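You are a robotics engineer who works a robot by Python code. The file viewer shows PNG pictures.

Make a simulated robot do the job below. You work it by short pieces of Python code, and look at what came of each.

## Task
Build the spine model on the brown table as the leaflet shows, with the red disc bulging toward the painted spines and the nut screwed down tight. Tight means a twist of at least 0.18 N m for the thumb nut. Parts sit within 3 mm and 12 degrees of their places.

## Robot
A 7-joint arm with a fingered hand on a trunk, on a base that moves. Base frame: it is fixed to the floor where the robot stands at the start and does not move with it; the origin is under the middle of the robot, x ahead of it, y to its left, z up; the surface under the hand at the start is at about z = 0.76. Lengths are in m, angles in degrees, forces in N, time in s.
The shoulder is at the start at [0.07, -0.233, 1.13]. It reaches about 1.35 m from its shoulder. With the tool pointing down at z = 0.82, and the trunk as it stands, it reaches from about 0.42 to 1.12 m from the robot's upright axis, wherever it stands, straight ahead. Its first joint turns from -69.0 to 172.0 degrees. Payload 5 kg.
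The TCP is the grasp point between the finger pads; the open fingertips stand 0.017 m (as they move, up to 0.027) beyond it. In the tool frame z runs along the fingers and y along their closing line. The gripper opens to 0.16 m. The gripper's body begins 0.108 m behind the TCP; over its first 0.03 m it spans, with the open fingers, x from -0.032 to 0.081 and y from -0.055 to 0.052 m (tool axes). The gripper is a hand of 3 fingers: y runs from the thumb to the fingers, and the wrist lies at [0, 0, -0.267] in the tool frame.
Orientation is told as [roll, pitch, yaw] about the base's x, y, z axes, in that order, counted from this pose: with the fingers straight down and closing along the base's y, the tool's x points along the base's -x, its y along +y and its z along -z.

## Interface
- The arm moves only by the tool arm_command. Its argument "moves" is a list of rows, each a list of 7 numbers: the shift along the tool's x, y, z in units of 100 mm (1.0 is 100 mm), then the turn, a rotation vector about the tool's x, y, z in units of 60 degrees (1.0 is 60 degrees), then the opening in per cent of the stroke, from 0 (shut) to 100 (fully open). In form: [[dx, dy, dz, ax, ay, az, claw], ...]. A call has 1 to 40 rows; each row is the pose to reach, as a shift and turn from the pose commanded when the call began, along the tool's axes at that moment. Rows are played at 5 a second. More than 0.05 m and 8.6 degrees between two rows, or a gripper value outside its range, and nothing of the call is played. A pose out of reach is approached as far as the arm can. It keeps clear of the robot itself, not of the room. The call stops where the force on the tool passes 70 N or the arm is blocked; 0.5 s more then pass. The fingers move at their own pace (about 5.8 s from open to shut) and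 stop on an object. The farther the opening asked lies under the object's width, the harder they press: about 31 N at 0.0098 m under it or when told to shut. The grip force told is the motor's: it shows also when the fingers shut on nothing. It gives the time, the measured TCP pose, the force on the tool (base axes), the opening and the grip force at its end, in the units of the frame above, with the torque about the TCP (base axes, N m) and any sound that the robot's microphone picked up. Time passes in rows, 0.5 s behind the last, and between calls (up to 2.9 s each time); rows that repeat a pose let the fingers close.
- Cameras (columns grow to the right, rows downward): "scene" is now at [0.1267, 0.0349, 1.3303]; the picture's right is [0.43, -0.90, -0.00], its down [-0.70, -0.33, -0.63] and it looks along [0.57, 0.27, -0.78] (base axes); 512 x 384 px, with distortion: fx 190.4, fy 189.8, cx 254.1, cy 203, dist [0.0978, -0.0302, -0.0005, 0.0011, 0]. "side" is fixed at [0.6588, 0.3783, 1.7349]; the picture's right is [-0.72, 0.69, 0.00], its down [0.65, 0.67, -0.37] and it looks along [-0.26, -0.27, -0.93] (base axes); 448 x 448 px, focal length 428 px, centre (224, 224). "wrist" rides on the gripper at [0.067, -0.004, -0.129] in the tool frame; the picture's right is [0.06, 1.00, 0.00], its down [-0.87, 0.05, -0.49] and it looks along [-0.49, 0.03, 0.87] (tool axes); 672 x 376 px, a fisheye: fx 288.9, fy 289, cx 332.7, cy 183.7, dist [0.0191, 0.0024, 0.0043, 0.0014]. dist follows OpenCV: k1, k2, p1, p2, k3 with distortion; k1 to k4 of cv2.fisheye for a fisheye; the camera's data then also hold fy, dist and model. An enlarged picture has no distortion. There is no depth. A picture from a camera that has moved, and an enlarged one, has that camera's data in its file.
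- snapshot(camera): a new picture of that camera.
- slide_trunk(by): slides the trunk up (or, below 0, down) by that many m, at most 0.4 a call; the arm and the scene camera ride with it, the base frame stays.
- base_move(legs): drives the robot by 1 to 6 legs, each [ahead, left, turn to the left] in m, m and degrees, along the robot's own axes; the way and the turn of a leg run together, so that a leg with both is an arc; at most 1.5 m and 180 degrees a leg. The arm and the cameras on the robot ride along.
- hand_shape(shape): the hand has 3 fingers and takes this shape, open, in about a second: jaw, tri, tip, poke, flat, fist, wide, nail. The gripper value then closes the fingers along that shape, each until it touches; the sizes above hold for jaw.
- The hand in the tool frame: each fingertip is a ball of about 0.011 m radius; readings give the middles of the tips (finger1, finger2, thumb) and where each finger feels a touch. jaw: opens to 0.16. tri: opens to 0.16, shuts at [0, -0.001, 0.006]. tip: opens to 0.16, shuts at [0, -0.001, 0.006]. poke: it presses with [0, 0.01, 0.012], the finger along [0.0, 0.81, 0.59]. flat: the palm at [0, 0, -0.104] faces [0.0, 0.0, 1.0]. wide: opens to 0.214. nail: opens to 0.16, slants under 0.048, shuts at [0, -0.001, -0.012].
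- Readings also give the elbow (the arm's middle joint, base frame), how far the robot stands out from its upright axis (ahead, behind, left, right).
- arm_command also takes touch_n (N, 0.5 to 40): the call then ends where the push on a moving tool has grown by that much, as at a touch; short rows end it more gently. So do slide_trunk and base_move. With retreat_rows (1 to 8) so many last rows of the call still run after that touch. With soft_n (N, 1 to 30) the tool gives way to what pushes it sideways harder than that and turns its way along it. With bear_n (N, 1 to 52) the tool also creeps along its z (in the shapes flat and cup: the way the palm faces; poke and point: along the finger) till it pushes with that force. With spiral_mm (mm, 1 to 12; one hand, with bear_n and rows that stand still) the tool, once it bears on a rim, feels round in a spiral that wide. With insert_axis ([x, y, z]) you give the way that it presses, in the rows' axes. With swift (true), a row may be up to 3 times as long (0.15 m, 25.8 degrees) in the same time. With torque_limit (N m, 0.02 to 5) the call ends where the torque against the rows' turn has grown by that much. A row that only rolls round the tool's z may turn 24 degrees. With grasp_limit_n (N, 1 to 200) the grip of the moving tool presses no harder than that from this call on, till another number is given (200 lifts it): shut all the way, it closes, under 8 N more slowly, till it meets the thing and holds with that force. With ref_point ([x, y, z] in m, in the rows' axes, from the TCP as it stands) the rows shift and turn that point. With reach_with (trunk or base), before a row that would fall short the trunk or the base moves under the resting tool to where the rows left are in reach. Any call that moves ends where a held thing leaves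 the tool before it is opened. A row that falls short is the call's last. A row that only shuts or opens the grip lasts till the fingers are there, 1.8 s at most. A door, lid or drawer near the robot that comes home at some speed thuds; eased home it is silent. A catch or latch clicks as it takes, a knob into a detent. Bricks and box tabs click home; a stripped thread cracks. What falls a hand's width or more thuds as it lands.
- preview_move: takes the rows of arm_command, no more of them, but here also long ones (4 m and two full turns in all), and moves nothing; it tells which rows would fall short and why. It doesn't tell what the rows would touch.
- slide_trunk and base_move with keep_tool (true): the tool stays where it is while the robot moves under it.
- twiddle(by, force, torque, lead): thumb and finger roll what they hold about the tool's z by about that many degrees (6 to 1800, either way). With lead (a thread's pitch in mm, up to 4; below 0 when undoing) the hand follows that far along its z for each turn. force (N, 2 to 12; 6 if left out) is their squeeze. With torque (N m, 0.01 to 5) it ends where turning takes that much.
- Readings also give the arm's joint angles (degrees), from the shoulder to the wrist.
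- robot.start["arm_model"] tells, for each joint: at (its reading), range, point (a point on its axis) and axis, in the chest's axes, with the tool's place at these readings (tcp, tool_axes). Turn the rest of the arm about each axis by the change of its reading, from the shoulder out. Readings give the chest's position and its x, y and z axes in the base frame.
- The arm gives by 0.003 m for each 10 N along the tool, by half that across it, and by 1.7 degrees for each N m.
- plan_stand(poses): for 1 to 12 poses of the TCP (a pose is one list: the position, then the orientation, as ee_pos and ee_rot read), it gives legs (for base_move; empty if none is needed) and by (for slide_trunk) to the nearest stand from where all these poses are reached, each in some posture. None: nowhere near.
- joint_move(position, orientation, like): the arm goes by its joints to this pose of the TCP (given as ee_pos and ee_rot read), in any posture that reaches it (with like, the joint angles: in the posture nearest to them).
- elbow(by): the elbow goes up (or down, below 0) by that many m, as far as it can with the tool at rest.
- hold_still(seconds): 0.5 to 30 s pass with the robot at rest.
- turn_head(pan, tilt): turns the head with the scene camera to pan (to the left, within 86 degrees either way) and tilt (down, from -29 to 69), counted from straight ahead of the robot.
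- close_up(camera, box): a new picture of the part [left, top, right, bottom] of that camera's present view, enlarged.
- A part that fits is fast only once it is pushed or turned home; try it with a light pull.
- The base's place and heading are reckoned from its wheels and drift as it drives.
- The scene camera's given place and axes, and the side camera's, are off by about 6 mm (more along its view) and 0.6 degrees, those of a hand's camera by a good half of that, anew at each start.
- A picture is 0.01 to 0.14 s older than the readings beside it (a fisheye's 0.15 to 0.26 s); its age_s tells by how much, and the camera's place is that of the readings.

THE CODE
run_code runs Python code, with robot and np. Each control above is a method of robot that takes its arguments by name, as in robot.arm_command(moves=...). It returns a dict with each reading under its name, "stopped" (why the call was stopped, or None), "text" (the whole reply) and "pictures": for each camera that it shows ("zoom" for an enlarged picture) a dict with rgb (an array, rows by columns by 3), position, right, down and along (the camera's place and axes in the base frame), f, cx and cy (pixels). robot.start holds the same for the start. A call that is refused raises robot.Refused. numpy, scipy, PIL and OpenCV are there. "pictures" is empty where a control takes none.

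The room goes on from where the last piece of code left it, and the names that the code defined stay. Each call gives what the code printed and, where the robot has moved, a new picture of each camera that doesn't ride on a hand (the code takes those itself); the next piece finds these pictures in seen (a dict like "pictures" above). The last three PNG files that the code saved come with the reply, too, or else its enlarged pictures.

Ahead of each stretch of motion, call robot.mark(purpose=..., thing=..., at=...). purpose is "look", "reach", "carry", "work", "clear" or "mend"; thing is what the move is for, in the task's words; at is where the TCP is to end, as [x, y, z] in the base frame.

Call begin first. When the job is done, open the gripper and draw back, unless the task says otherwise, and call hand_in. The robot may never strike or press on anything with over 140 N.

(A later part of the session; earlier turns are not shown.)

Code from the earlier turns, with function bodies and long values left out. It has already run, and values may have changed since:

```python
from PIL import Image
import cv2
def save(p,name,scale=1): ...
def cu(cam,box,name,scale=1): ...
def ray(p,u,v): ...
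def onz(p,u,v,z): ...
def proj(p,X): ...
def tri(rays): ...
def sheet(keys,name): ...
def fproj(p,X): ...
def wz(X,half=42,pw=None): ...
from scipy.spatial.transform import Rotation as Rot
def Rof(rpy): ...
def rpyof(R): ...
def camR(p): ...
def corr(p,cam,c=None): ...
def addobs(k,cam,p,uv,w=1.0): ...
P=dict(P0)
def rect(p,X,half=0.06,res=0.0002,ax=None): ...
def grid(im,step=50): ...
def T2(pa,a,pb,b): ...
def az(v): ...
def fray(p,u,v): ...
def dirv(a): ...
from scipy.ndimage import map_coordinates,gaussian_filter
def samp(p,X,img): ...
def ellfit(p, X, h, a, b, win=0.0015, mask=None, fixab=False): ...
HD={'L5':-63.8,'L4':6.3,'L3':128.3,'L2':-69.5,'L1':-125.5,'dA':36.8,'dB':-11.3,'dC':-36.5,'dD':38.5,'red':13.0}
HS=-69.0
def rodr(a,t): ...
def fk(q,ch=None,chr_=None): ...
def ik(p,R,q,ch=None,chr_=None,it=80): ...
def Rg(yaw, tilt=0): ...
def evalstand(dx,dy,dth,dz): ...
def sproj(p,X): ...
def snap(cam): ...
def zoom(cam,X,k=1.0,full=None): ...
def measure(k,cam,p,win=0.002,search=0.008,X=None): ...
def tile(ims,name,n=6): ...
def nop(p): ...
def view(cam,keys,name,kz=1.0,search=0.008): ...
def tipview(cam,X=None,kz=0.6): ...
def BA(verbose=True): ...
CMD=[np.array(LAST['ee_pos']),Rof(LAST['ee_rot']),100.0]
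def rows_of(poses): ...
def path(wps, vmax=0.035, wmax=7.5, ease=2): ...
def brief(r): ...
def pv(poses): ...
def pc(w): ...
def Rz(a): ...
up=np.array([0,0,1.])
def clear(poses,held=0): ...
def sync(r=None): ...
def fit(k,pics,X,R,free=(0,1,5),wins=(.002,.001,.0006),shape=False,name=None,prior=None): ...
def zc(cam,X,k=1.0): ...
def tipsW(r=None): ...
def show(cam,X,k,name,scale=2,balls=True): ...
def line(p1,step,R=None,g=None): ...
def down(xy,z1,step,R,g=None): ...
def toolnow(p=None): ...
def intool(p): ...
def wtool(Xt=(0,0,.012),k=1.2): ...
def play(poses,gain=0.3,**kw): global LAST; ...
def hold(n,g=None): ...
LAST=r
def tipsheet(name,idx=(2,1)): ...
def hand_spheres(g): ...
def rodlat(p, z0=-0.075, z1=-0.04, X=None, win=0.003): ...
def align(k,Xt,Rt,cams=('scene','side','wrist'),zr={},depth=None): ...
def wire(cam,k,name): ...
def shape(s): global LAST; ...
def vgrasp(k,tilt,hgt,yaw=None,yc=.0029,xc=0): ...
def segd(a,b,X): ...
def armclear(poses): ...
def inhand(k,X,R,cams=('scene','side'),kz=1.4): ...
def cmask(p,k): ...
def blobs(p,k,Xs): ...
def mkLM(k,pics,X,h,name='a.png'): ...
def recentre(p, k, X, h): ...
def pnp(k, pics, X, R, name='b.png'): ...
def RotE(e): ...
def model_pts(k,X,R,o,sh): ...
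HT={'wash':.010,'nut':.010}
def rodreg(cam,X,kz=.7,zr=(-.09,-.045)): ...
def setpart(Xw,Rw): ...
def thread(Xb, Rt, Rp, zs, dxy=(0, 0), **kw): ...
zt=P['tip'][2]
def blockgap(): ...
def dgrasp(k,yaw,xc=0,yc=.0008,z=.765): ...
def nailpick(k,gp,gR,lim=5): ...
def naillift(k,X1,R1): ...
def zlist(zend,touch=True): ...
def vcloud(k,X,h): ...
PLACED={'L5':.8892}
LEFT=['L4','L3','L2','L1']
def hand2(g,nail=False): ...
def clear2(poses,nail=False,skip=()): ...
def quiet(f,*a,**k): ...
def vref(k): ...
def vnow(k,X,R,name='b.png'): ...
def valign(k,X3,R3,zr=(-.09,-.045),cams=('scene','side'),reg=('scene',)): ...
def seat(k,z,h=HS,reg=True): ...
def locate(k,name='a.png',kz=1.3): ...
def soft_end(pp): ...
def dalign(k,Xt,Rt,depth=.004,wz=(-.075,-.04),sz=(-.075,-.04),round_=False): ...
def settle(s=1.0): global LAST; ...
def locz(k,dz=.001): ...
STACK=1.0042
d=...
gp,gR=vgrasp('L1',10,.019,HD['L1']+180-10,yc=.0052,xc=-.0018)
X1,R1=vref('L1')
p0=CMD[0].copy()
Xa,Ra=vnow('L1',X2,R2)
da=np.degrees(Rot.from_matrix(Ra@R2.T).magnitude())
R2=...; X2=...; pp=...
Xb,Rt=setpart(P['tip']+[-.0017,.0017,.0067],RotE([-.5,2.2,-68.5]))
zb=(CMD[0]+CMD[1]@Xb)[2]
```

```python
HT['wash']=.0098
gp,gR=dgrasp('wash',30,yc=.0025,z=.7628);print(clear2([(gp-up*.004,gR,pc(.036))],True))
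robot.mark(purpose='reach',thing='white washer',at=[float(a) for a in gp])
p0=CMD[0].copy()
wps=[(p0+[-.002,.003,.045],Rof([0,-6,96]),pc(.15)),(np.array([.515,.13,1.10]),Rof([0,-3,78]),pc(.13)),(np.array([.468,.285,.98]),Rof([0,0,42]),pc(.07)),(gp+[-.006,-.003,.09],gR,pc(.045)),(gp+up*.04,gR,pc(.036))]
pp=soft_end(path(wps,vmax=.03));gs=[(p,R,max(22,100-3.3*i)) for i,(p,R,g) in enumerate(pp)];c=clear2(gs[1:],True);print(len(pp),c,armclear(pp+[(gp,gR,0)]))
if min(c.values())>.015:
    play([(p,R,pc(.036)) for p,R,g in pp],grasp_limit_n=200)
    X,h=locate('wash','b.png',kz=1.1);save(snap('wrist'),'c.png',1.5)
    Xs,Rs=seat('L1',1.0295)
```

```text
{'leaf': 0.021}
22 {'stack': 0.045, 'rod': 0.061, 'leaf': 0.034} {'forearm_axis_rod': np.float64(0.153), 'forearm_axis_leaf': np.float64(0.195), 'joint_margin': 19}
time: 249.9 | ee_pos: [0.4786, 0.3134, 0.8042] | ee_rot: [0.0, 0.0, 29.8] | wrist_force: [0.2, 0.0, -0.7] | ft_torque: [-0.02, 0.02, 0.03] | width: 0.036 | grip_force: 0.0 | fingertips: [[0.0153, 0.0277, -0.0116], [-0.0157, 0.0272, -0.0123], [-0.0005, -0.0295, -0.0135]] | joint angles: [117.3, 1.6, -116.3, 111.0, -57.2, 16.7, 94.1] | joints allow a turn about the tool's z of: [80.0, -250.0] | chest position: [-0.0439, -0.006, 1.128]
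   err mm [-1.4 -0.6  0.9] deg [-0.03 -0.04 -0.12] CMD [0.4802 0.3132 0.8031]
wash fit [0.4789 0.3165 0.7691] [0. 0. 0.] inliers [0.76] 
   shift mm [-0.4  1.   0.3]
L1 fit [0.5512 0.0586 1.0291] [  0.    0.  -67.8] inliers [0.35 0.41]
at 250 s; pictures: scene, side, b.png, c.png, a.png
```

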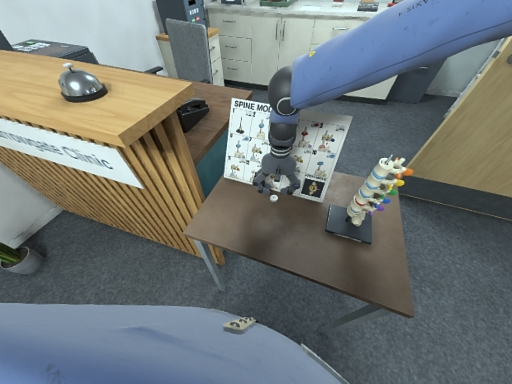

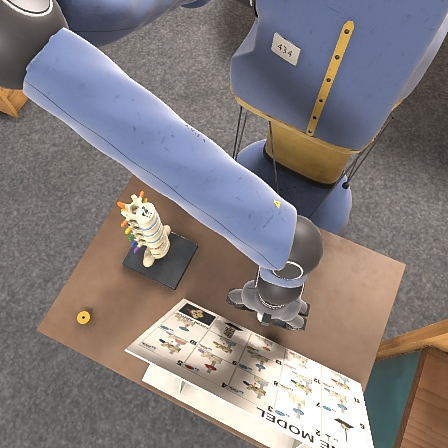

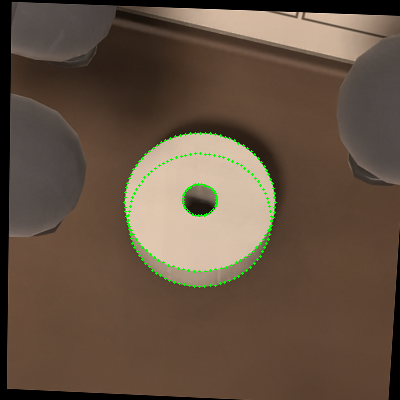

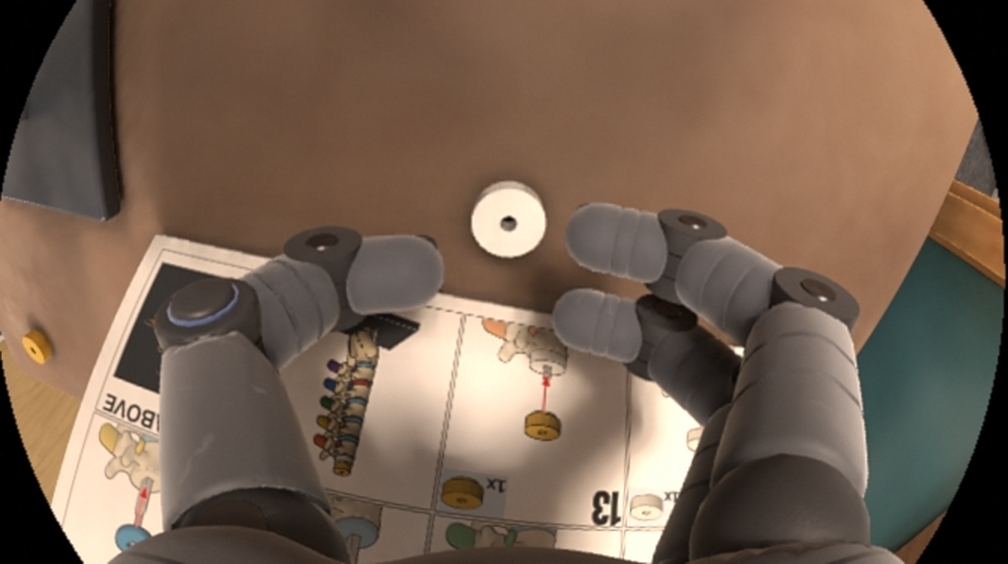

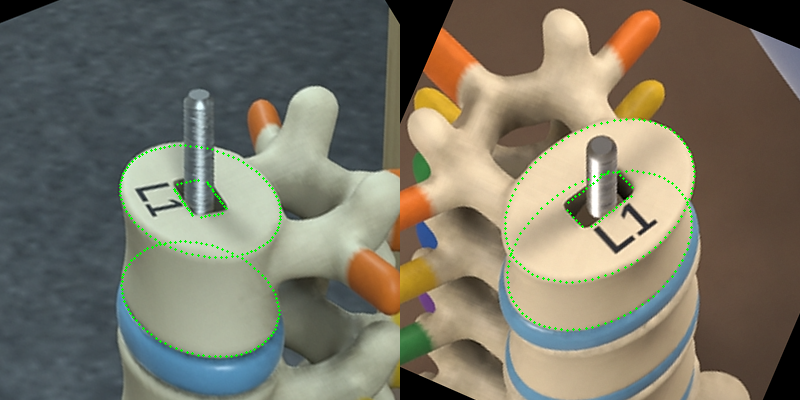

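```python
def tiplat(p,z0=-.02,z1=-.004):
    X=P['tip'];v=X-p['position'];e=np.cross(v,up);e/=np.linalg.norm(e);img=gaussian_filter(p['rgb'].astype(float),(1,1,0));s=np.arange(-.008,.00801,.00005);zs=np.linspace(z0,z1,30)
    g=np.sqrt(np.linalg.norm(np.gradient(samp(p,X+zs[:,None,None]*up+s[None,:,None]*e,img),axis=1),axis=2)).mean(0)
    best=max((np.interp(c-.003-d,s,g)+np.interp(c+.003+d,s,g),c,d) for d in np.arange(-.0002,.00021,.00005) for c in np.arange(-.002,.002,.00005));return e,best[1],best[2]
REF={}
for cam in('scene','side'):
    p=zc(cam,P['tip']-up*.025,.7);e,c,d=tiplat(p);Y=quiet(fit,'L1',[p],Xs,Rs,free=(0,1),wins=(.0015,.001,.0005))[0];REF[cam]=(c,(Y-P['tip'])@e);print(cam,np.round(np.array([c,d,REF[cam][1]])*1000,2))
XL1,RL1=Xs,Rs
P['wash']=X
gp,gR=dgrasp('wash',30,yc=.0025,z=.7625)
X1,R1=nailpick('wash',gp,gR,lim=6)
robot.mark(purpose='carry',thing='white washer',at=[0.552,0.057,1.031])
if LAST['width']>.018 and LAST['grip_force']>3: X2,R2=naillift('wash',X1,R1)
```

```text
scene [-0.1  -0.05  0.07]
side [-0.    0.05 -0.39]
time: 251.3 | ee_pos: [0.4796, 0.3153, 0.7614] | ee_rot: [0.0, -0.1, 29.8] | wrist_force: [0.4, -0.2, 0.1] | ft_torque: [0.02, 0.01, 0.01] | width: 0.036 | grip_force: 0.1 | fingertips: [[0.0153, 0.0277, -0.0116], [-0.0157, 0.0272, -0.0123], [-0.0005, -0.0295, -0.0135]] | joint angles: [114.7, 0.3, -118.7, 110.3, -55.5, 13.7, 94.0] | joints allow a turn about the tool's z of: [80.0, -230.0] | chest position: [-0.0439, -0.006, 1.1278]
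   err mm [ 0.1  0.1 -0.9] deg [ 0.03 -0.05 -0.17] CMD [0.4802 0.3144 0.7622]
time: 252.3 | ee_pos: [0.4809, 0.3154, 0.7582] | ee_rot: [0.0, -0.1, 30.0] | wrist_force: [-0.3, 0.1, 0.5] | mean force: [-0.32, 0.01, 0.19] | ft_torque: [0.02, 0.02, -0.01] | width: 0.036 | grip_force: 0.0 | fingertips: [[0.0153, 0.0277, -0.0116], [-0.0157, 0.0272, -0.0123], [-0.0005, -0.0295, -0.0135]] | joint angles: [114.4, 0.3, -118.8, 110.2, -55.5, 13.4, 93.9] | joints allow a turn about the tool's z of: [80.0, -230.0] | chest position: [-0.0439, -0.0059, 1.1278]
   err mm [ 0.5  0.2 -3.6] deg [ 0.01 -0.07 -0.  ] CMD [0.4804 0.3144 0.7586]
time: 254.1 | ee_pos: [0.4807, 0.3156, 0.7579] | ee_rot: [0.1, -0.2, 29.9] | wrist_force: [-0.1, 0.5, 3.5] | mean force: [0.29, 0.24, 3.13] | ft_torque: [0.04, 0.03, 0.0] | width: 0.021 | grip_force: 5.3 | fingertips: [[0.0148, 0.0191, -0.0127], [-0.0153, 0.0201, -0.0112], [-0.0003, -0.0244, -0.0137]] | touch: [[0.0113, 0.0149, -0.0065], [-0.0094, 0.0147, -0.005], [-0.0006, -0.0147, -0.0108]] | joint angles: [114.4, 0.3, -118.8, 110.2, -55.5, 13.4, 93.9] | joints allow a turn about the tool's z of: [80.0, -230.0] | chest position: [-0.044, -0.006, 1.1278]
   err mm [ 0.2  0.3 -0.3] deg [ 0.1  -0.08 -0.06] CMD [0.4804 0.3145 0.7583]
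wash fit [ 0.0008  0.0017 -0.0113] [ 179.8   -0.2 -150.1] inliers [0.6] 
time: 256.2 | ee_pos: [0.4815, 0.3148, 0.7842] | ee_rot: [0.0, -0.2, 29.9] | wrist_force: [0.1, 0.1, 0.4] | ft_torque: [-0.02, 0.03, -0.02] | width: 0.02 | grip_force: 6.0 | fingertips: [[0.0148, 0.0191, -0.0127], [-0.0153, 0.0201, -0.0112], [0.0007, -0.0247, -0.0134]] | touch: [[0.0089, 0.0125, -0.0085], [-0.0084, 0.0124, -0.0066], [-0.0002, -0.0138, -0.0112]] | joint angles: [116.0, 1.1, -117.2, 110.6, -56.6, 15.3, 93.9] | joints allow a turn about the tool's z of: [80.0, -240.0] | chest position: [-0.0438, -0.006, 1.1278]
   err mm [ 0.6 -0.5 -1.7] deg [ 0.03 -0.11 -0.02] CMD [0.4806 0.3144 0.7858]
wash fit [ 0.0009  0.0017 -0.0112] [ 179.4    0.3 -150.1] inliers [0.59]
at 256 s; pictures: scene, side, a.png, b.png
```

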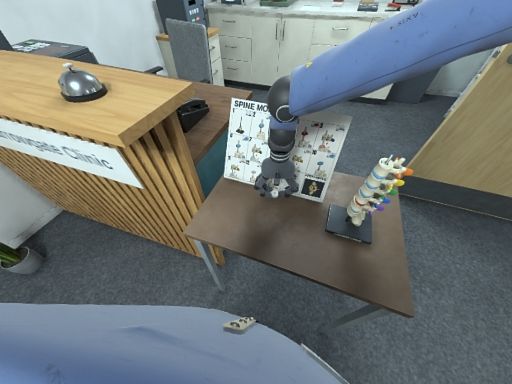

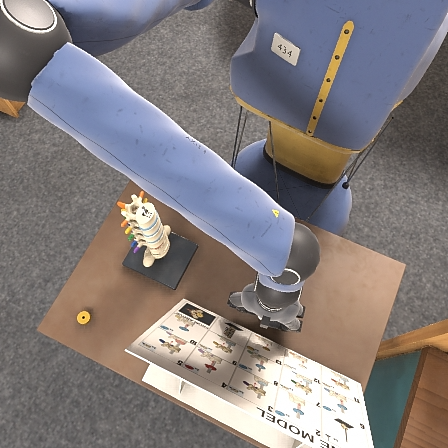

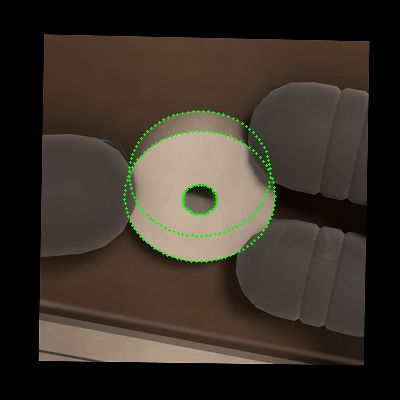

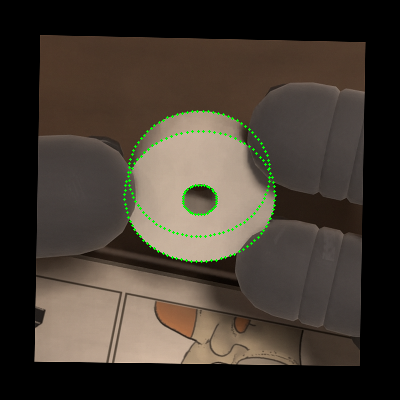

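```python
STACK=1.0297
def level(Rt,yaw):
    R=Rg(yaw,0);n=R@Rt[:,2];return Rot.from_rotvec(np.cross(n,up)).as_matrix()@R
Rr=level(R2,26);tgt=P['tip']+[.0003,.0007,.0098+.0065]-Rr@X2;print(rpyof(Rr),tgt)
pp=soft_end(path([(np.array([.485,.29,.96]),Rof([0,0,29]),0),(np.array([.522,.15,1.087]),Rof([0,0,27]),0),(tgt,Rr,0)],vmax=.03));print(clear2(pp[:-5],True),armclear(pp),len(pp))
play(pp)
X3,R3,_=fit('wash',[wtool(X2)],X2,R2,free=range(5),wins=(.002,.001,.0005),name='b.png')
def ralign(k,Xt,Rt,depth):
    Xw=CMD[0]+CMD[1]@Xt;Rw=CMD[1]@Rt;pics=[]
    for cam in('scene','side'):
        p=zc(cam,P['tip']-up*.01,.8);v=P['tip']-p['position'];e=np.cross(v,up);e/=np.linalg.norm(e)
        if cam=='scene':
            Y=quiet(fit,'L1',[p],XL1,RL1,free=(1,2),wins=(.0015,.001,.0005))[0];print('scene reg',((Y-XL1)*1000).round(2),'tip',np.round(np.array(tiplat(p,-.014,-.009)[1:])*1000,2));p['position']=p['position']-(Y-XL1)
        pics.append(p)
    X,R,_=fit(k,pics,Xw,Rw,free=(0,1,2),wins=(.003,.002,.001,.0005),name='a.png');o=X-R[:,2]*depth-P['tip'];print('bottom - rod',o*1000)
    for p in pics:
        Y=quiet(fit,k,[p],X,Rw,free=(0,1),wins=(.001,.0005))[0];v=P['tip']-p['position'];e=np.cross(v,up);e/=np.linalg.norm(e);print('  lateral',round(az(e)),round((Y-R[:,2]*depth-P['tip'])@e*1000,2))
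    return o,Rw
o,Rw=ralign('wash',X3,R3,.0098)
```

```text
[ 0.6923 -0.0053 26.    ] [0.5527 0.0582 1.059 ]
{'stack': 0.055, 'rod': 0.032, 'leaf': 0.035} {'forearm_axis_rod': np.float64(0.172), 'forearm_axis_leaf': np.float64(0.198), 'joint_margin': 15} 21
time: 260.7 | ee_pos: [0.5548, 0.0591, 1.058] | ee_rot: [0.7, 0.1, 26.1] | wrist_force: [-0.2, -0.3, -0.6] | ft_torque: [-0.06, -0.01, -0.01] | width: 0.0198 | grip_force: 4.5 | fingertips: [[0.0148, 0.0191, -0.0127], [-0.0153, 0.0201, -0.0112], [0.0007, -0.0247, -0.0134]] | touch: [[0.0092, 0.0119, -0.0057], [-0.0092, 0.013, -0.0057], [-0.0002, -0.015, -0.01]] | joint angles: [139.8, 31.0, -115.7, 121.9, -68.8, 36.6, 78.1] | joints allow a turn about the tool's z of: [90.0, -250.0] | chest position: [-0.044, -0.0088, 1.129]
   err mm [ 2.1  0.4 -1. ] deg [-0.08  0.05  0.14] CMD [0.5533 0.0584 1.0587]
wash fit [ 0.0007  0.0012 -0.0106] [-179.    -1.9 -150.1] inliers [0.57] 
scene reg [ 0.   -0.07  0.03] tip [-0.1  -0.05]
wash fit [0.5545 0.058  1.0683] [ 1.6  2.2 -3.9] inliers [0.44 0.41] 
bottom - rod [ 3.2141 -0.223   4.6768]
  lateral -89 0.28
  lateral 161 -3.12
at 261 s; pictures: scene, side, b.png, a.png
```

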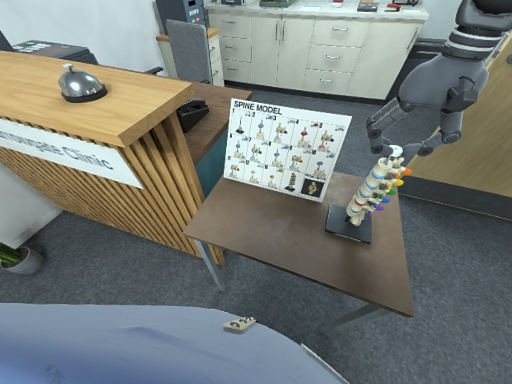

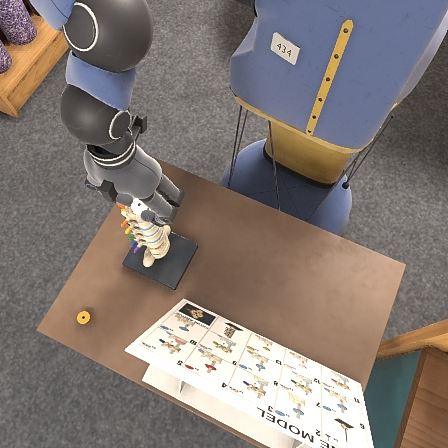

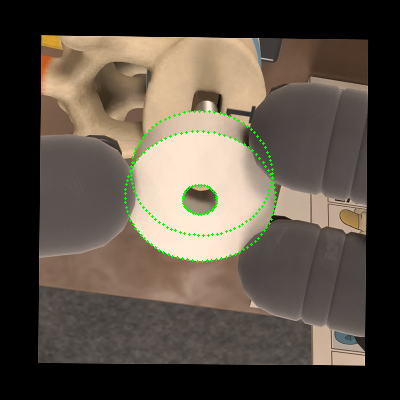

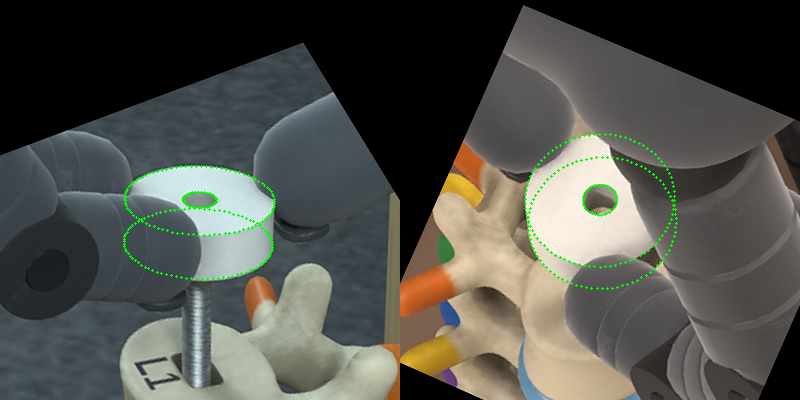

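```python
Xb,Rt=setpart(P['tip']+[.0032,-.0003,.0047],Rw);Rp=Rz(az(Rw[:,0]))
zs=np.r_[zt+np.array([.0042,.0035,.002,.0005,-.001,-.003,-.006,-.010,-.014,-.018]),STACK+.004,STACK+.003]
r=thread(Xb,Rt,Rp,zs,touch_n=3.5);zb=(CMD[0]+CMD[1]@Xb)[2];print('bottom z',zb)
if zb<STACK+.007:
    robot.mark(purpose='clear',thing='white washer',at=[0.551,0.058,1.07])
    play(hold(1,pc(.032)),gain=0)
    play(path([(CMD[0]+up*.04,CMD[1],pc(.034))],vmax=.025,ease=1))
    X,R=seat('wash',STACK+.01)
show('scene',P['tip']-up*.02,1.0,'b.png',balls=False);
```

```text
time: 263.6 | ee_pos: [0.5502, 0.0573, 1.0326] | ee_rot: [-1.5, -1.1, 26.2] | wrist_force: [1.5, 0.8, 0.6] | ft_torque: [-0.01, 0.01, 0.0] | width: 0.0198 | grip_force: 6.0 | fingertips: [[0.0148, 0.0191, -0.0127], [-0.015, 0.0199, -0.0108], [0.0007, -0.0247, -0.0134]] | touch: [[0.0079, 0.0134, -0.0102], [-0.0093, 0.0134, -0.0084], [-0.0009, -0.0145, -0.0111]] | joint angles: [138.9, 29.9, -116.3, 124.2, -68.2, 32.9, 80.5] | joints allow a turn about the tool's z of: [90.0, -260.0] | chest position: [-0.0438, -0.0089, 1.1292]
   err mm [ 0.5 -0.9  0.1] deg [0.26 0.14 0.05] CMD [0.5501 0.0587 1.0328]
bottom z 1.0327
time: 264.8 | ee_pos: [0.5505, 0.0578, 1.0323] | ee_rot: [-1.5, -1.1, 26.2] | wrist_force: [-0.4, 0.1, 0.1] | mean force: [0.71, 0.28, -0.17] | ft_torque: [0.01, -0.04, 0.0] | width: 0.0314 | grip_force: 0.1 | fingertips: [[0.0145, 0.0268, -0.012], [-0.0154, 0.026, -0.0125], [0.0, -0.0275, -0.0131]] | joint angles: [138.8, 29.9, -116.4, 124.1, -68.2, 32.8, 80.4] | joints allow a turn about the tool's z of: [90.0, -260.0] | chest position: [-0.044, -0.009, 1.1292]
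   err mm [ 0.9 -0.6 -0.1] deg [0.26 0.14 0.05] CMD [0.5501 0.0587 1.0328]
time: 265.9 | ee_pos: [0.5509, 0.0584, 1.072] | ee_rot: [-1.5, -1.1, 26.2] | wrist_force: [0.3, 0.4, 0.6] | ft_torque: [0.01, 0.02, 0.01] | width: 0.033 | grip_force: 0.2 | fingertips: [[0.0142, 0.0277, -0.0112], [-0.0152, 0.0273, -0.0123], [0.0001, -0.0289, -0.0124]] | joint angles: [141.7, 29.8, -115.6, 122.1, -70.0, 36.8, 78.4] | joints allow a turn about the tool's z of: [90.0, -250.0] | chest position: [-0.0441, -0.0091, 1.1291]
   err mm [ 1.3 -0.9 -0.8] deg [0.25 0.13 0.16] CMD [0.5505 0.0584 1.0725]
wash fit [0.5511 0.0584 1.0401] [  0.    0.  -54.9] inliers [0.57 0.42]
at 266 s; pictures: scene, side, a.png, b.png
```

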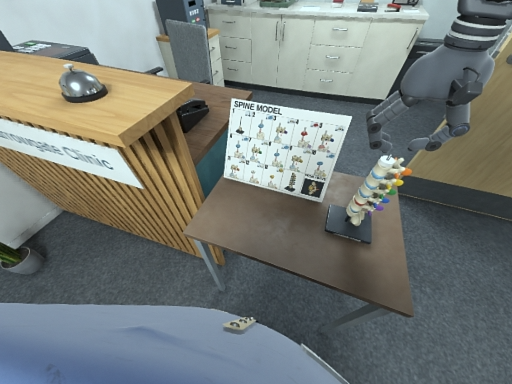

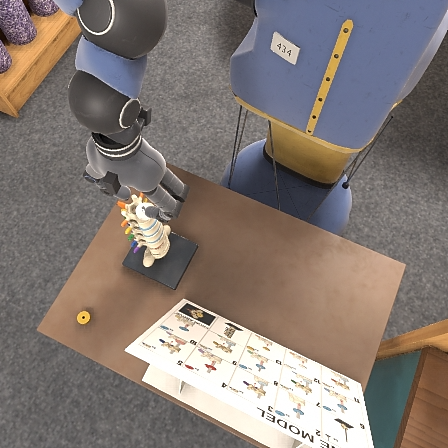

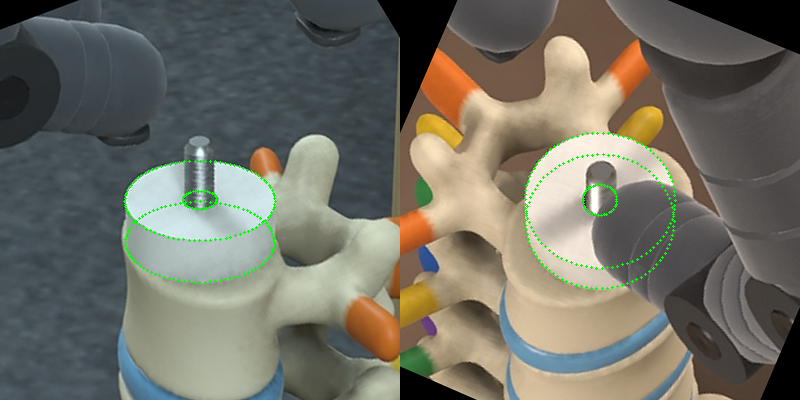

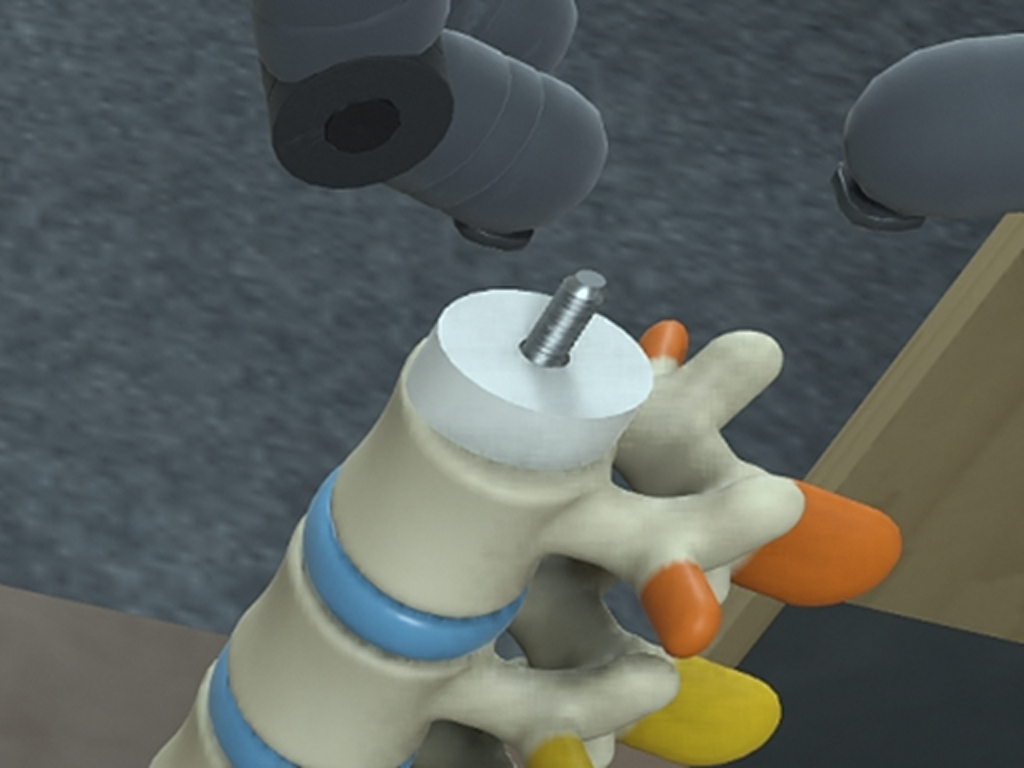

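```python
pics=[zc(c,P['nut'],.9) for c in('scene','side')]
X,R,_=fit('nut',pics,P['nut'],Rz(0),free=(0,1,2),wins=(.002,.001,.0005),name='a.png')
print(HD)
```

```text
nut fit [0.7731 0.0428 0.7727] [0. 0. 0.] inliers [0.05 0.52] 
{'L5': -64.1, 'L4': 6.6, 'L3': 128.4, 'L2': -69.4, 'L1': -125.9, 'dA': 35.297417499642364, 'dB': -11.243028022242525, 'dC': -36.786733877092324, 'dD': 41.8, 'red': 12.6, 'wash': 0, 'nut': 0}
at 266 s; pictures: a.png
```

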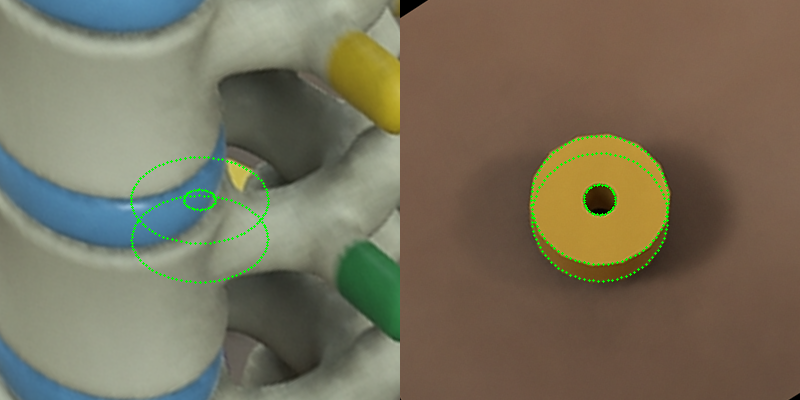

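```python
show('scene',P['tip']+up*.012,1.3,'a.png',balls=False)
p=wtool((0,0,.0),1.5);save(p,'b.png') if False else Image.fromarray(cv2.resize(p['rgb'],None,fx=1.5,fy=1.5,interpolation=cv2.INTER_CUBIC)).save('b.png')
s=snap('side');Image.fromarray(cv2.resize(s['rgb'],None,fx=2,fy=2,interpolation=cv2.INTER_CUBIC)).save('c.png')
```

```text
at 266 s; pictures: a.png, b.png, c.png
```

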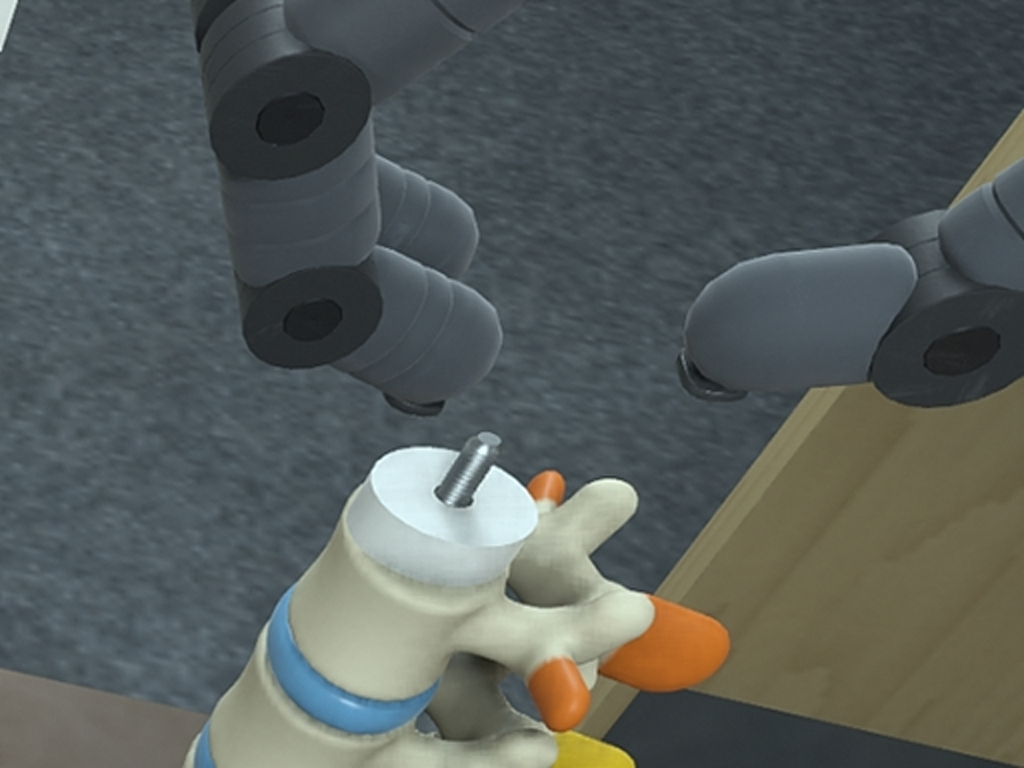

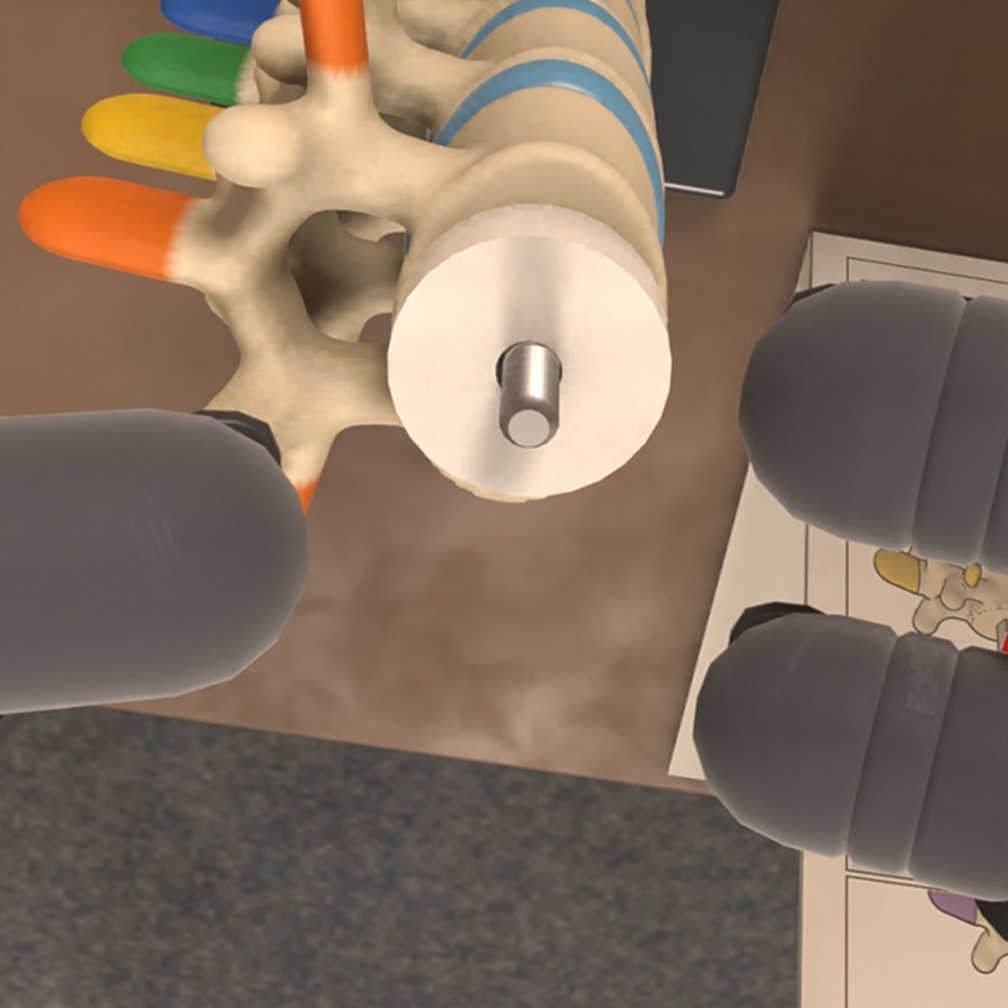

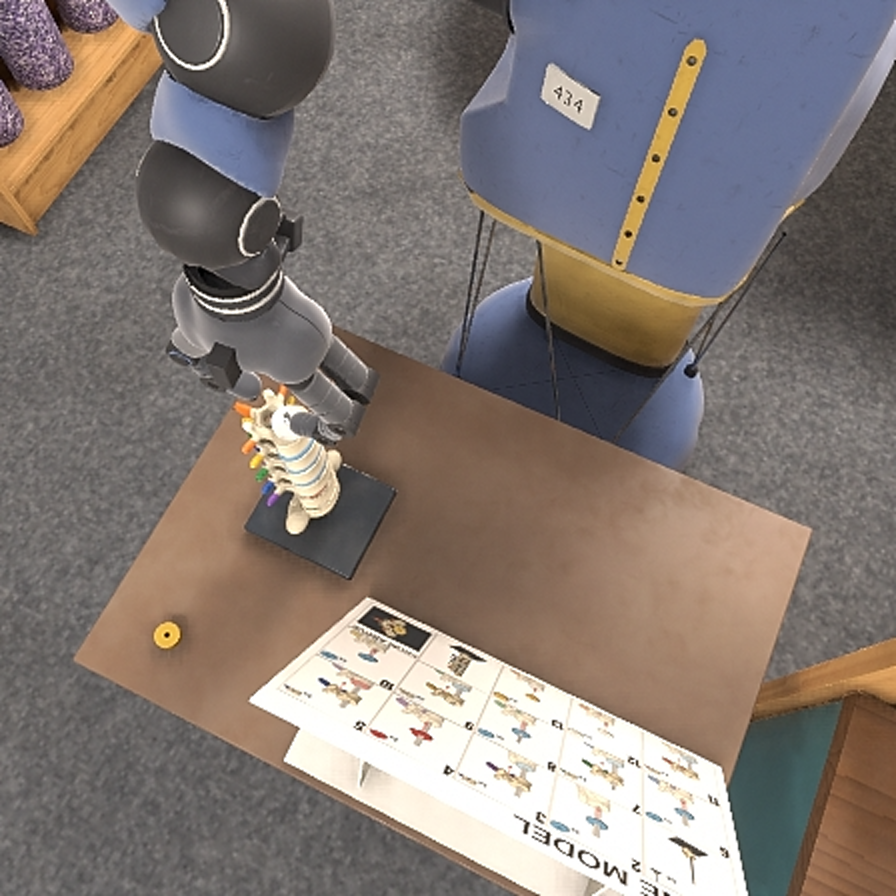

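```python
gp,gR=dgrasp('nut',116,yc=.0025,z=.7625)
g=CMD[2]
pp=path([(np.array([.62,.054,1.08]),Rg(42,0),g),(np.array([.745,.045,1.01]),Rg(75,0),g),(gp+up*.03,gR,g)])
print(len(pp),clear2(pp,True),[clear2([q],True) for q in pp]);pv(pp)
try: print(armclear())
except Exception as e: print(e)
```

```text
16 {'stack': 0.037, 'rod': 0.025} [{'stack': 0.037, 'rod': 0.026}, {'stack': 0.043, 'rod': 0.025}, {'stack': 0.05, 'rod': 0.036}, {'stack': 0.054, 'rod': 0.047}, {'stack': 0.057, 'rod': 0.062}, {'stack': 0.06}, {'stack': 0.071}, {'stack': 0.075}, {'stack': 0.075}, {}, {}, {}, {}, {}, {}, {}]
16 rows; every row is in reach
fingertips at the last pose, as now bent (base frame): [[0.758, 0.018, 0.804], [0.744, 0.045, 0.805], [0.801, 0.056, 0.806]]
armclear() missing 1 required positional argument: 'poses'
at 266 s; pictures: scene, side
```

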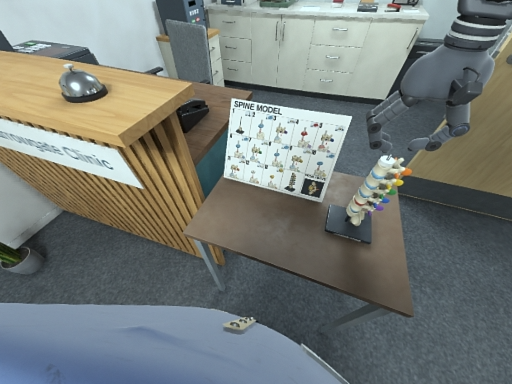

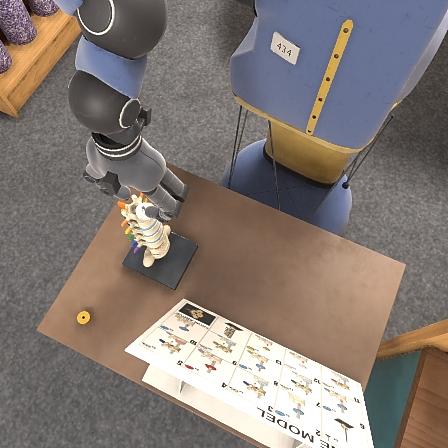

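```python
ac=armclear(pp);print(ac)
assert ac['forearm_axis_rod']>.12 and ac['forearm_axis_leaf']>.12
robot.mark(purpose='reach',thing='thumb nut',at=gp.tolist())
play(pp)
X,h=locate('nut')
print(LAST['joint angles'])
```

```text
{'forearm_axis_rod': np.float64(0.209), 'forearm_axis_leaf': np.float64(0.187), 'joint_margin': 6}
time: 269.6 | ee_pos: [0.776, 0.0434, 0.7913] | ee_rot: [0.0, 0.0, 115.7] | wrist_force: [-1.2, -0.1, -0.5] | ft_torque: [-0.03, -0.02, 0.0] | width: 0.033 | grip_force: 0.1 | fingertips: [[0.0142, 0.0277, -0.0112], [-0.0152, 0.0273, -0.0123], [0.0001, -0.0289, -0.0124]] | joint angles: [115.1, 28.5, -127.0, 98.5, -63.0, 17.7, -32.5] | joints allow a turn about the tool's z of: [210.0, -140.0] | chest position: [-0.0435, -0.0085, 1.1307]
   err mm [ 1.4 -0.9 -1.2] deg [-0.09 -0.04 -0.28] CMD [0.7759 0.0434 0.7922]
nut fit [0.773  0.0424 0.7756] [0. 0. 0.] inliers [0.73] 
   shift mm [-0.2 -0.1  2.9]
[115.1, 28.5, -127.0, 98.5, -63.0, 17.7, -32.5]
at 270 s; pictures: scene, side, a.png
```

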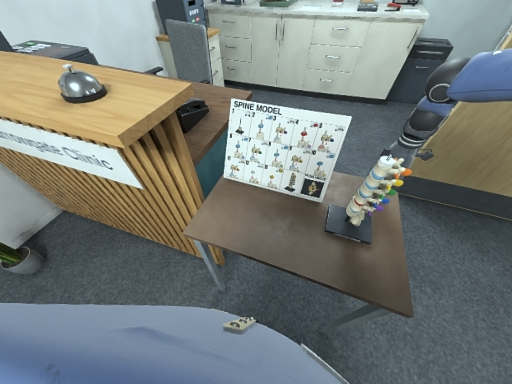

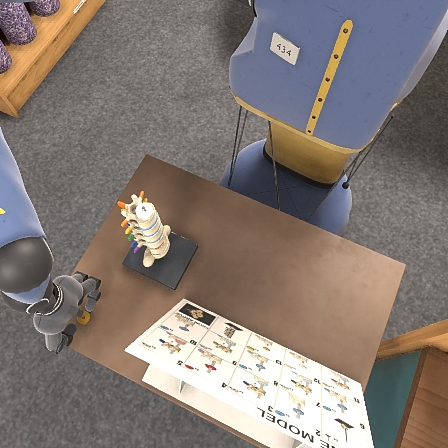

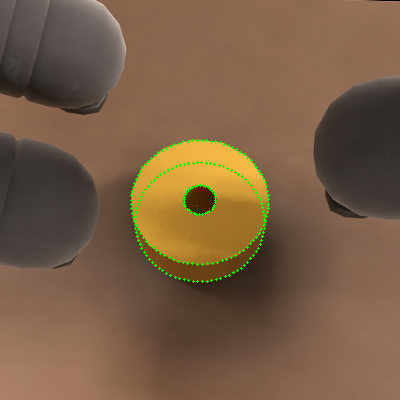

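```python
P['nut']=X
gp,gR=dgrasp('nut',116,yc=.0025,z=.7635)
X1,R1=nailpick('nut',gp,gR,lim=6)
print(X1,R1[:,2])
if .012<LAST['width']<.026 and abs(R1[2,2])>.99:
    robot.mark(purpose='carry',thing='thumb nut',at=(P['tip']+up*.001).tolist())
    X2,R2=naillift('nut',X1,R1);print(X2,R2[:,2])
```

```text
time: 270.7 | ee_pos: [0.7745, 0.0437, 0.7634] | ee_rot: [0.1, 0.0, 116.3] | wrist_force: [0.0, -0.6, 0.3] | ft_torque: [-0.01, 0.05, -0.03] | width: 0.033 | grip_force: 0.1 | fingertips: [[0.0142, 0.0277, -0.0112], [-0.0152, 0.0273, -0.0123], [0.0001, -0.0289, -0.0124]] | joint angles: [111.1, 29.5, -124.1, 97.9, -64.6, 14.7, -34.0] | joints allow a turn about the tool's z of: [210.0, -140.0] | chest position: [-0.0435, -0.0086, 1.1306]
   err mm [-0.7 -0.3 -0.5] deg [-0.03  0.06  0.29] CMD [0.7751 0.0434 0.7634]
time: 271.7 | ee_pos: [0.7743, 0.0435, 0.7588] | ee_rot: [0.1, 0.0, 116.2] | wrist_force: [-0.9, -0.3, 1.2] | mean force: [0.17, 0.01, 0.22] | ft_torque: [-0.06, -0.01, -0.02] | width: 0.0332 | grip_force: 0.0 | fingertips: [[0.0149, 0.0274, -0.0116], [-0.0152, 0.0273, -0.0123], [0.0001, -0.0289, -0.0124]] | touch: [[0.0151, 0.0209, -0.001], -, -] | joint angles: [110.8, 29.4, -124.1, 97.7, -64.5, 14.5, -34.1] | joints allow a turn about the tool's z of: [210.0, -140.0] | chest position: [-0.0434, -0.0087, 1.1305]
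   err mm [-0.2 -0.5 -4.3] deg [-0.05  0.07  0.12] CMD [0.775  0.0433 0.759 ]
time: 273.4 | ee_pos: [0.7751, 0.0434, 0.7584] | ee_rot: [0.1, 0.0, 116.3] | wrist_force: [-0.8, -0.5, 3.7] | mean force: [-0.46, 0.0, 2.62] | ft_torque: [-0.02, 0.03, 0.02] | width: 0.0174 | grip_force: 6.2 | fingertips: [[0.0157, 0.0168, -0.0116], [-0.0148, 0.0181, -0.0123], [0.0002, -0.022, -0.0146]] | touch: [[0.0111, 0.0112, -0.01], [-0.0132, 0.0133, -0.0082], [0.0003, -0.0133, -0.0118]] | joint angles: [110.7, 29.4, -124.1, 97.7, -64.5, 14.5, -34.1] | joints allow a turn about the tool's z of: [210.0, -140.0] | chest position: [-0.0438, -0.0087, 1.1306]
   err mm [ 0.5 -0.2 -0.6] deg [-0.05  0.05  0.19] CMD [0.7751 0.0432 0.7585]
nut fit [ 0.0005  0.0018 -0.0163] [-180.     0.3  -63.9] inliers [0.57] 
[ 0.0005  0.0018 -0.0163] [-0.0018  0.0043 -1.    ]
time: 274.7 | ee_pos: [0.7771, 0.0444, 0.7838] | ee_rot: [0.0, 0.0, 116.3] | wrist_force: [0.2, 0.7, -0.2] | ft_torque: [0.0, -0.02, 0.02] | width: 0.0169 | grip_force: 5.6 | fingertips: [[0.0146, 0.0161, -0.0127], [-0.0148, 0.0181, -0.0123], [0.0002, -0.022, -0.0146]] | touch: [[0.0089, 0.0086, -0.0119], [-0.0101, 0.0108, -0.0121], [-0.0007, -0.0127, -0.0139]] | joint angles: [112.4, 29.7, -123.2, 97.9, -66.0, 15.9, -34.3] | joints allow a turn about the tool's z of: [210.0, -140.0] | chest position: [-0.0433, -0.0087, 1.1305]
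   err mm [ 2.2  0.7 -1.9] deg [ 0.01 -0.02  0.18] CMD [0.7758 0.0434 0.7859]
nut fit [ 0.0004  0.0018 -0.0161] [179.4   1.  -63.9] inliers [0.57] 
[ 0.0004  0.0018 -0.0161] [-0.0172  0.0111 -0.9998]
at 275 s; pictures: scene, side, a.png, b.png
```

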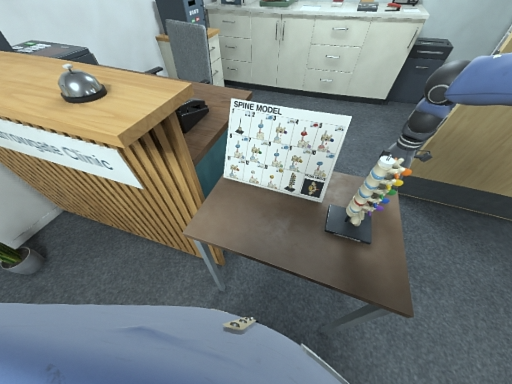

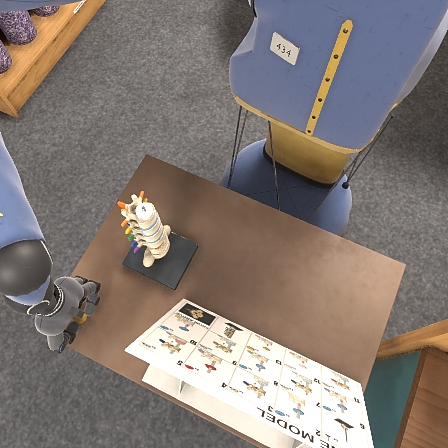

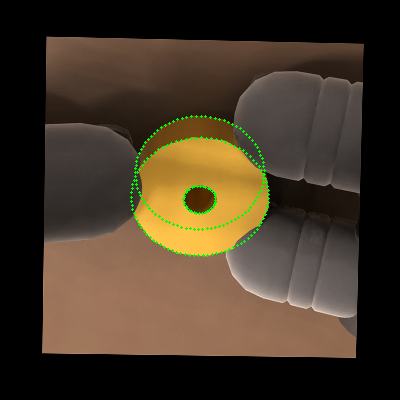

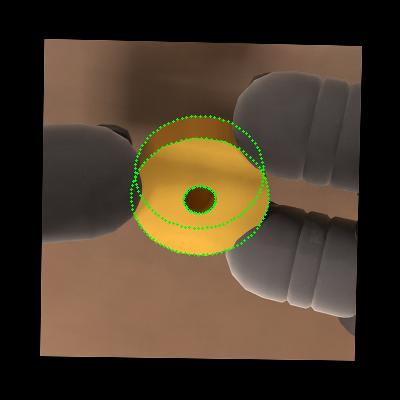

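```python
Rr=Rg(208,0);depth=.0137
tgt=P['tip']+[.0003,.0003,depth+.0065]-Rr@(X2+[0,0,.001])
pp=soft_end(path([(np.array([.755,.045,1.0]),Rg(155,0),0),(np.array([.63,.054,1.085]),Rg(190,0),0),(tgt+[.012,0,.014],Rg(206,0),0),(tgt,Rr,0)]))
print(len(pp),[clear2([q],True) for q in pp]);ac=armclear(pp);print(ac);t=robot.preview_move(moves=rows_of(pp))['text'];print(t)
assert 'every row' in t and ac['forearm_axis_rod']>.12
play(pp,gain=0)
X3,R3,_=fit('nut',[wtool(X2)],X2,R2,free=range(5),name='b.png');print(X3,R3[:,2])
o,Rw=ralign('nut',X3,R3,depth)
```

```text
18 [{}, {}, {}, {}, {}, {}, {}, {}, {}, {}, {'stack': 0.075}, {'stack': 0.062, 'rod': 0.071}, {'stack': 0.049, 'rod': 0.049}, {'stack': 0.042, 'rod': 0.027}, {'stack': 0.035, 'rod': 0.013}, {'stack': 0.028, 'rod': 0.007}, {'stack': 0.027, 'rod': 0.005}, {'stack': 0.027, 'rod': 0.005}]
{'forearm_axis_rod': np.float64(0.217), 'forearm_axis_leaf': np.float64(0.189), 'joint_margin': 10}
every row is in reach
fingertips at the last pose, as now bent (base frame): [[0.57, 0.054, 1.071], [0.544, 0.038, 1.071], [0.539, 0.08, 1.073]]
time: 278.5 | ee_pos: [0.5485, 0.0596, 1.0589] | ee_rot: [0.0, -0.4, -152.3] | wrist_force: [0.1, -0.6, -0.7] | ft_torque: [0.01, -0.01, 0.0] | width: 0.0169 | grip_force: 6.2 | fingertips: [[0.0146, 0.0161, -0.0127], [-0.0148, 0.0181, -0.0123], [0.0002, -0.022, -0.0146]] | touch: [[0.0094, 0.0088, -0.0113], [-0.0101, 0.0111, -0.0113], [0.0002, -0.0123, -0.014]] | joint angles: [140.2, 30.3, -115.6, 122.2, -69.1, 36.9, -102.7] | joints allow a turn about the tool's z of: [270.0, -70.0] | chest position: [-0.0445, -0.009, 1.1302]
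   err mm [-1.  -1.6 -0.5] deg [-0.22  0.25 -0.31] CMD [0.55   0.0603 1.059 ]
nut fit [ 0.0005  0.0018 -0.0161] [179.6   1.  -63.9] inliers [0.58] 
[ 0.0005  0.0018 -0.0161] [-0.014   0.0128 -0.9998]
scene reg [ 0.   -0.08 -0.27] tip [-0.2   0.05]
nut fit [0.5478 0.0572 1.074 ] [-0.4 -1.  91.9] inliers [0.52 0.4 ] 
bottom - rod [-2.9789 -1.1338  6.4225]
  lateral -89 1.13
  lateral 161 2.49
at 279 s; pictures: scene, side, b.png, a.png
```

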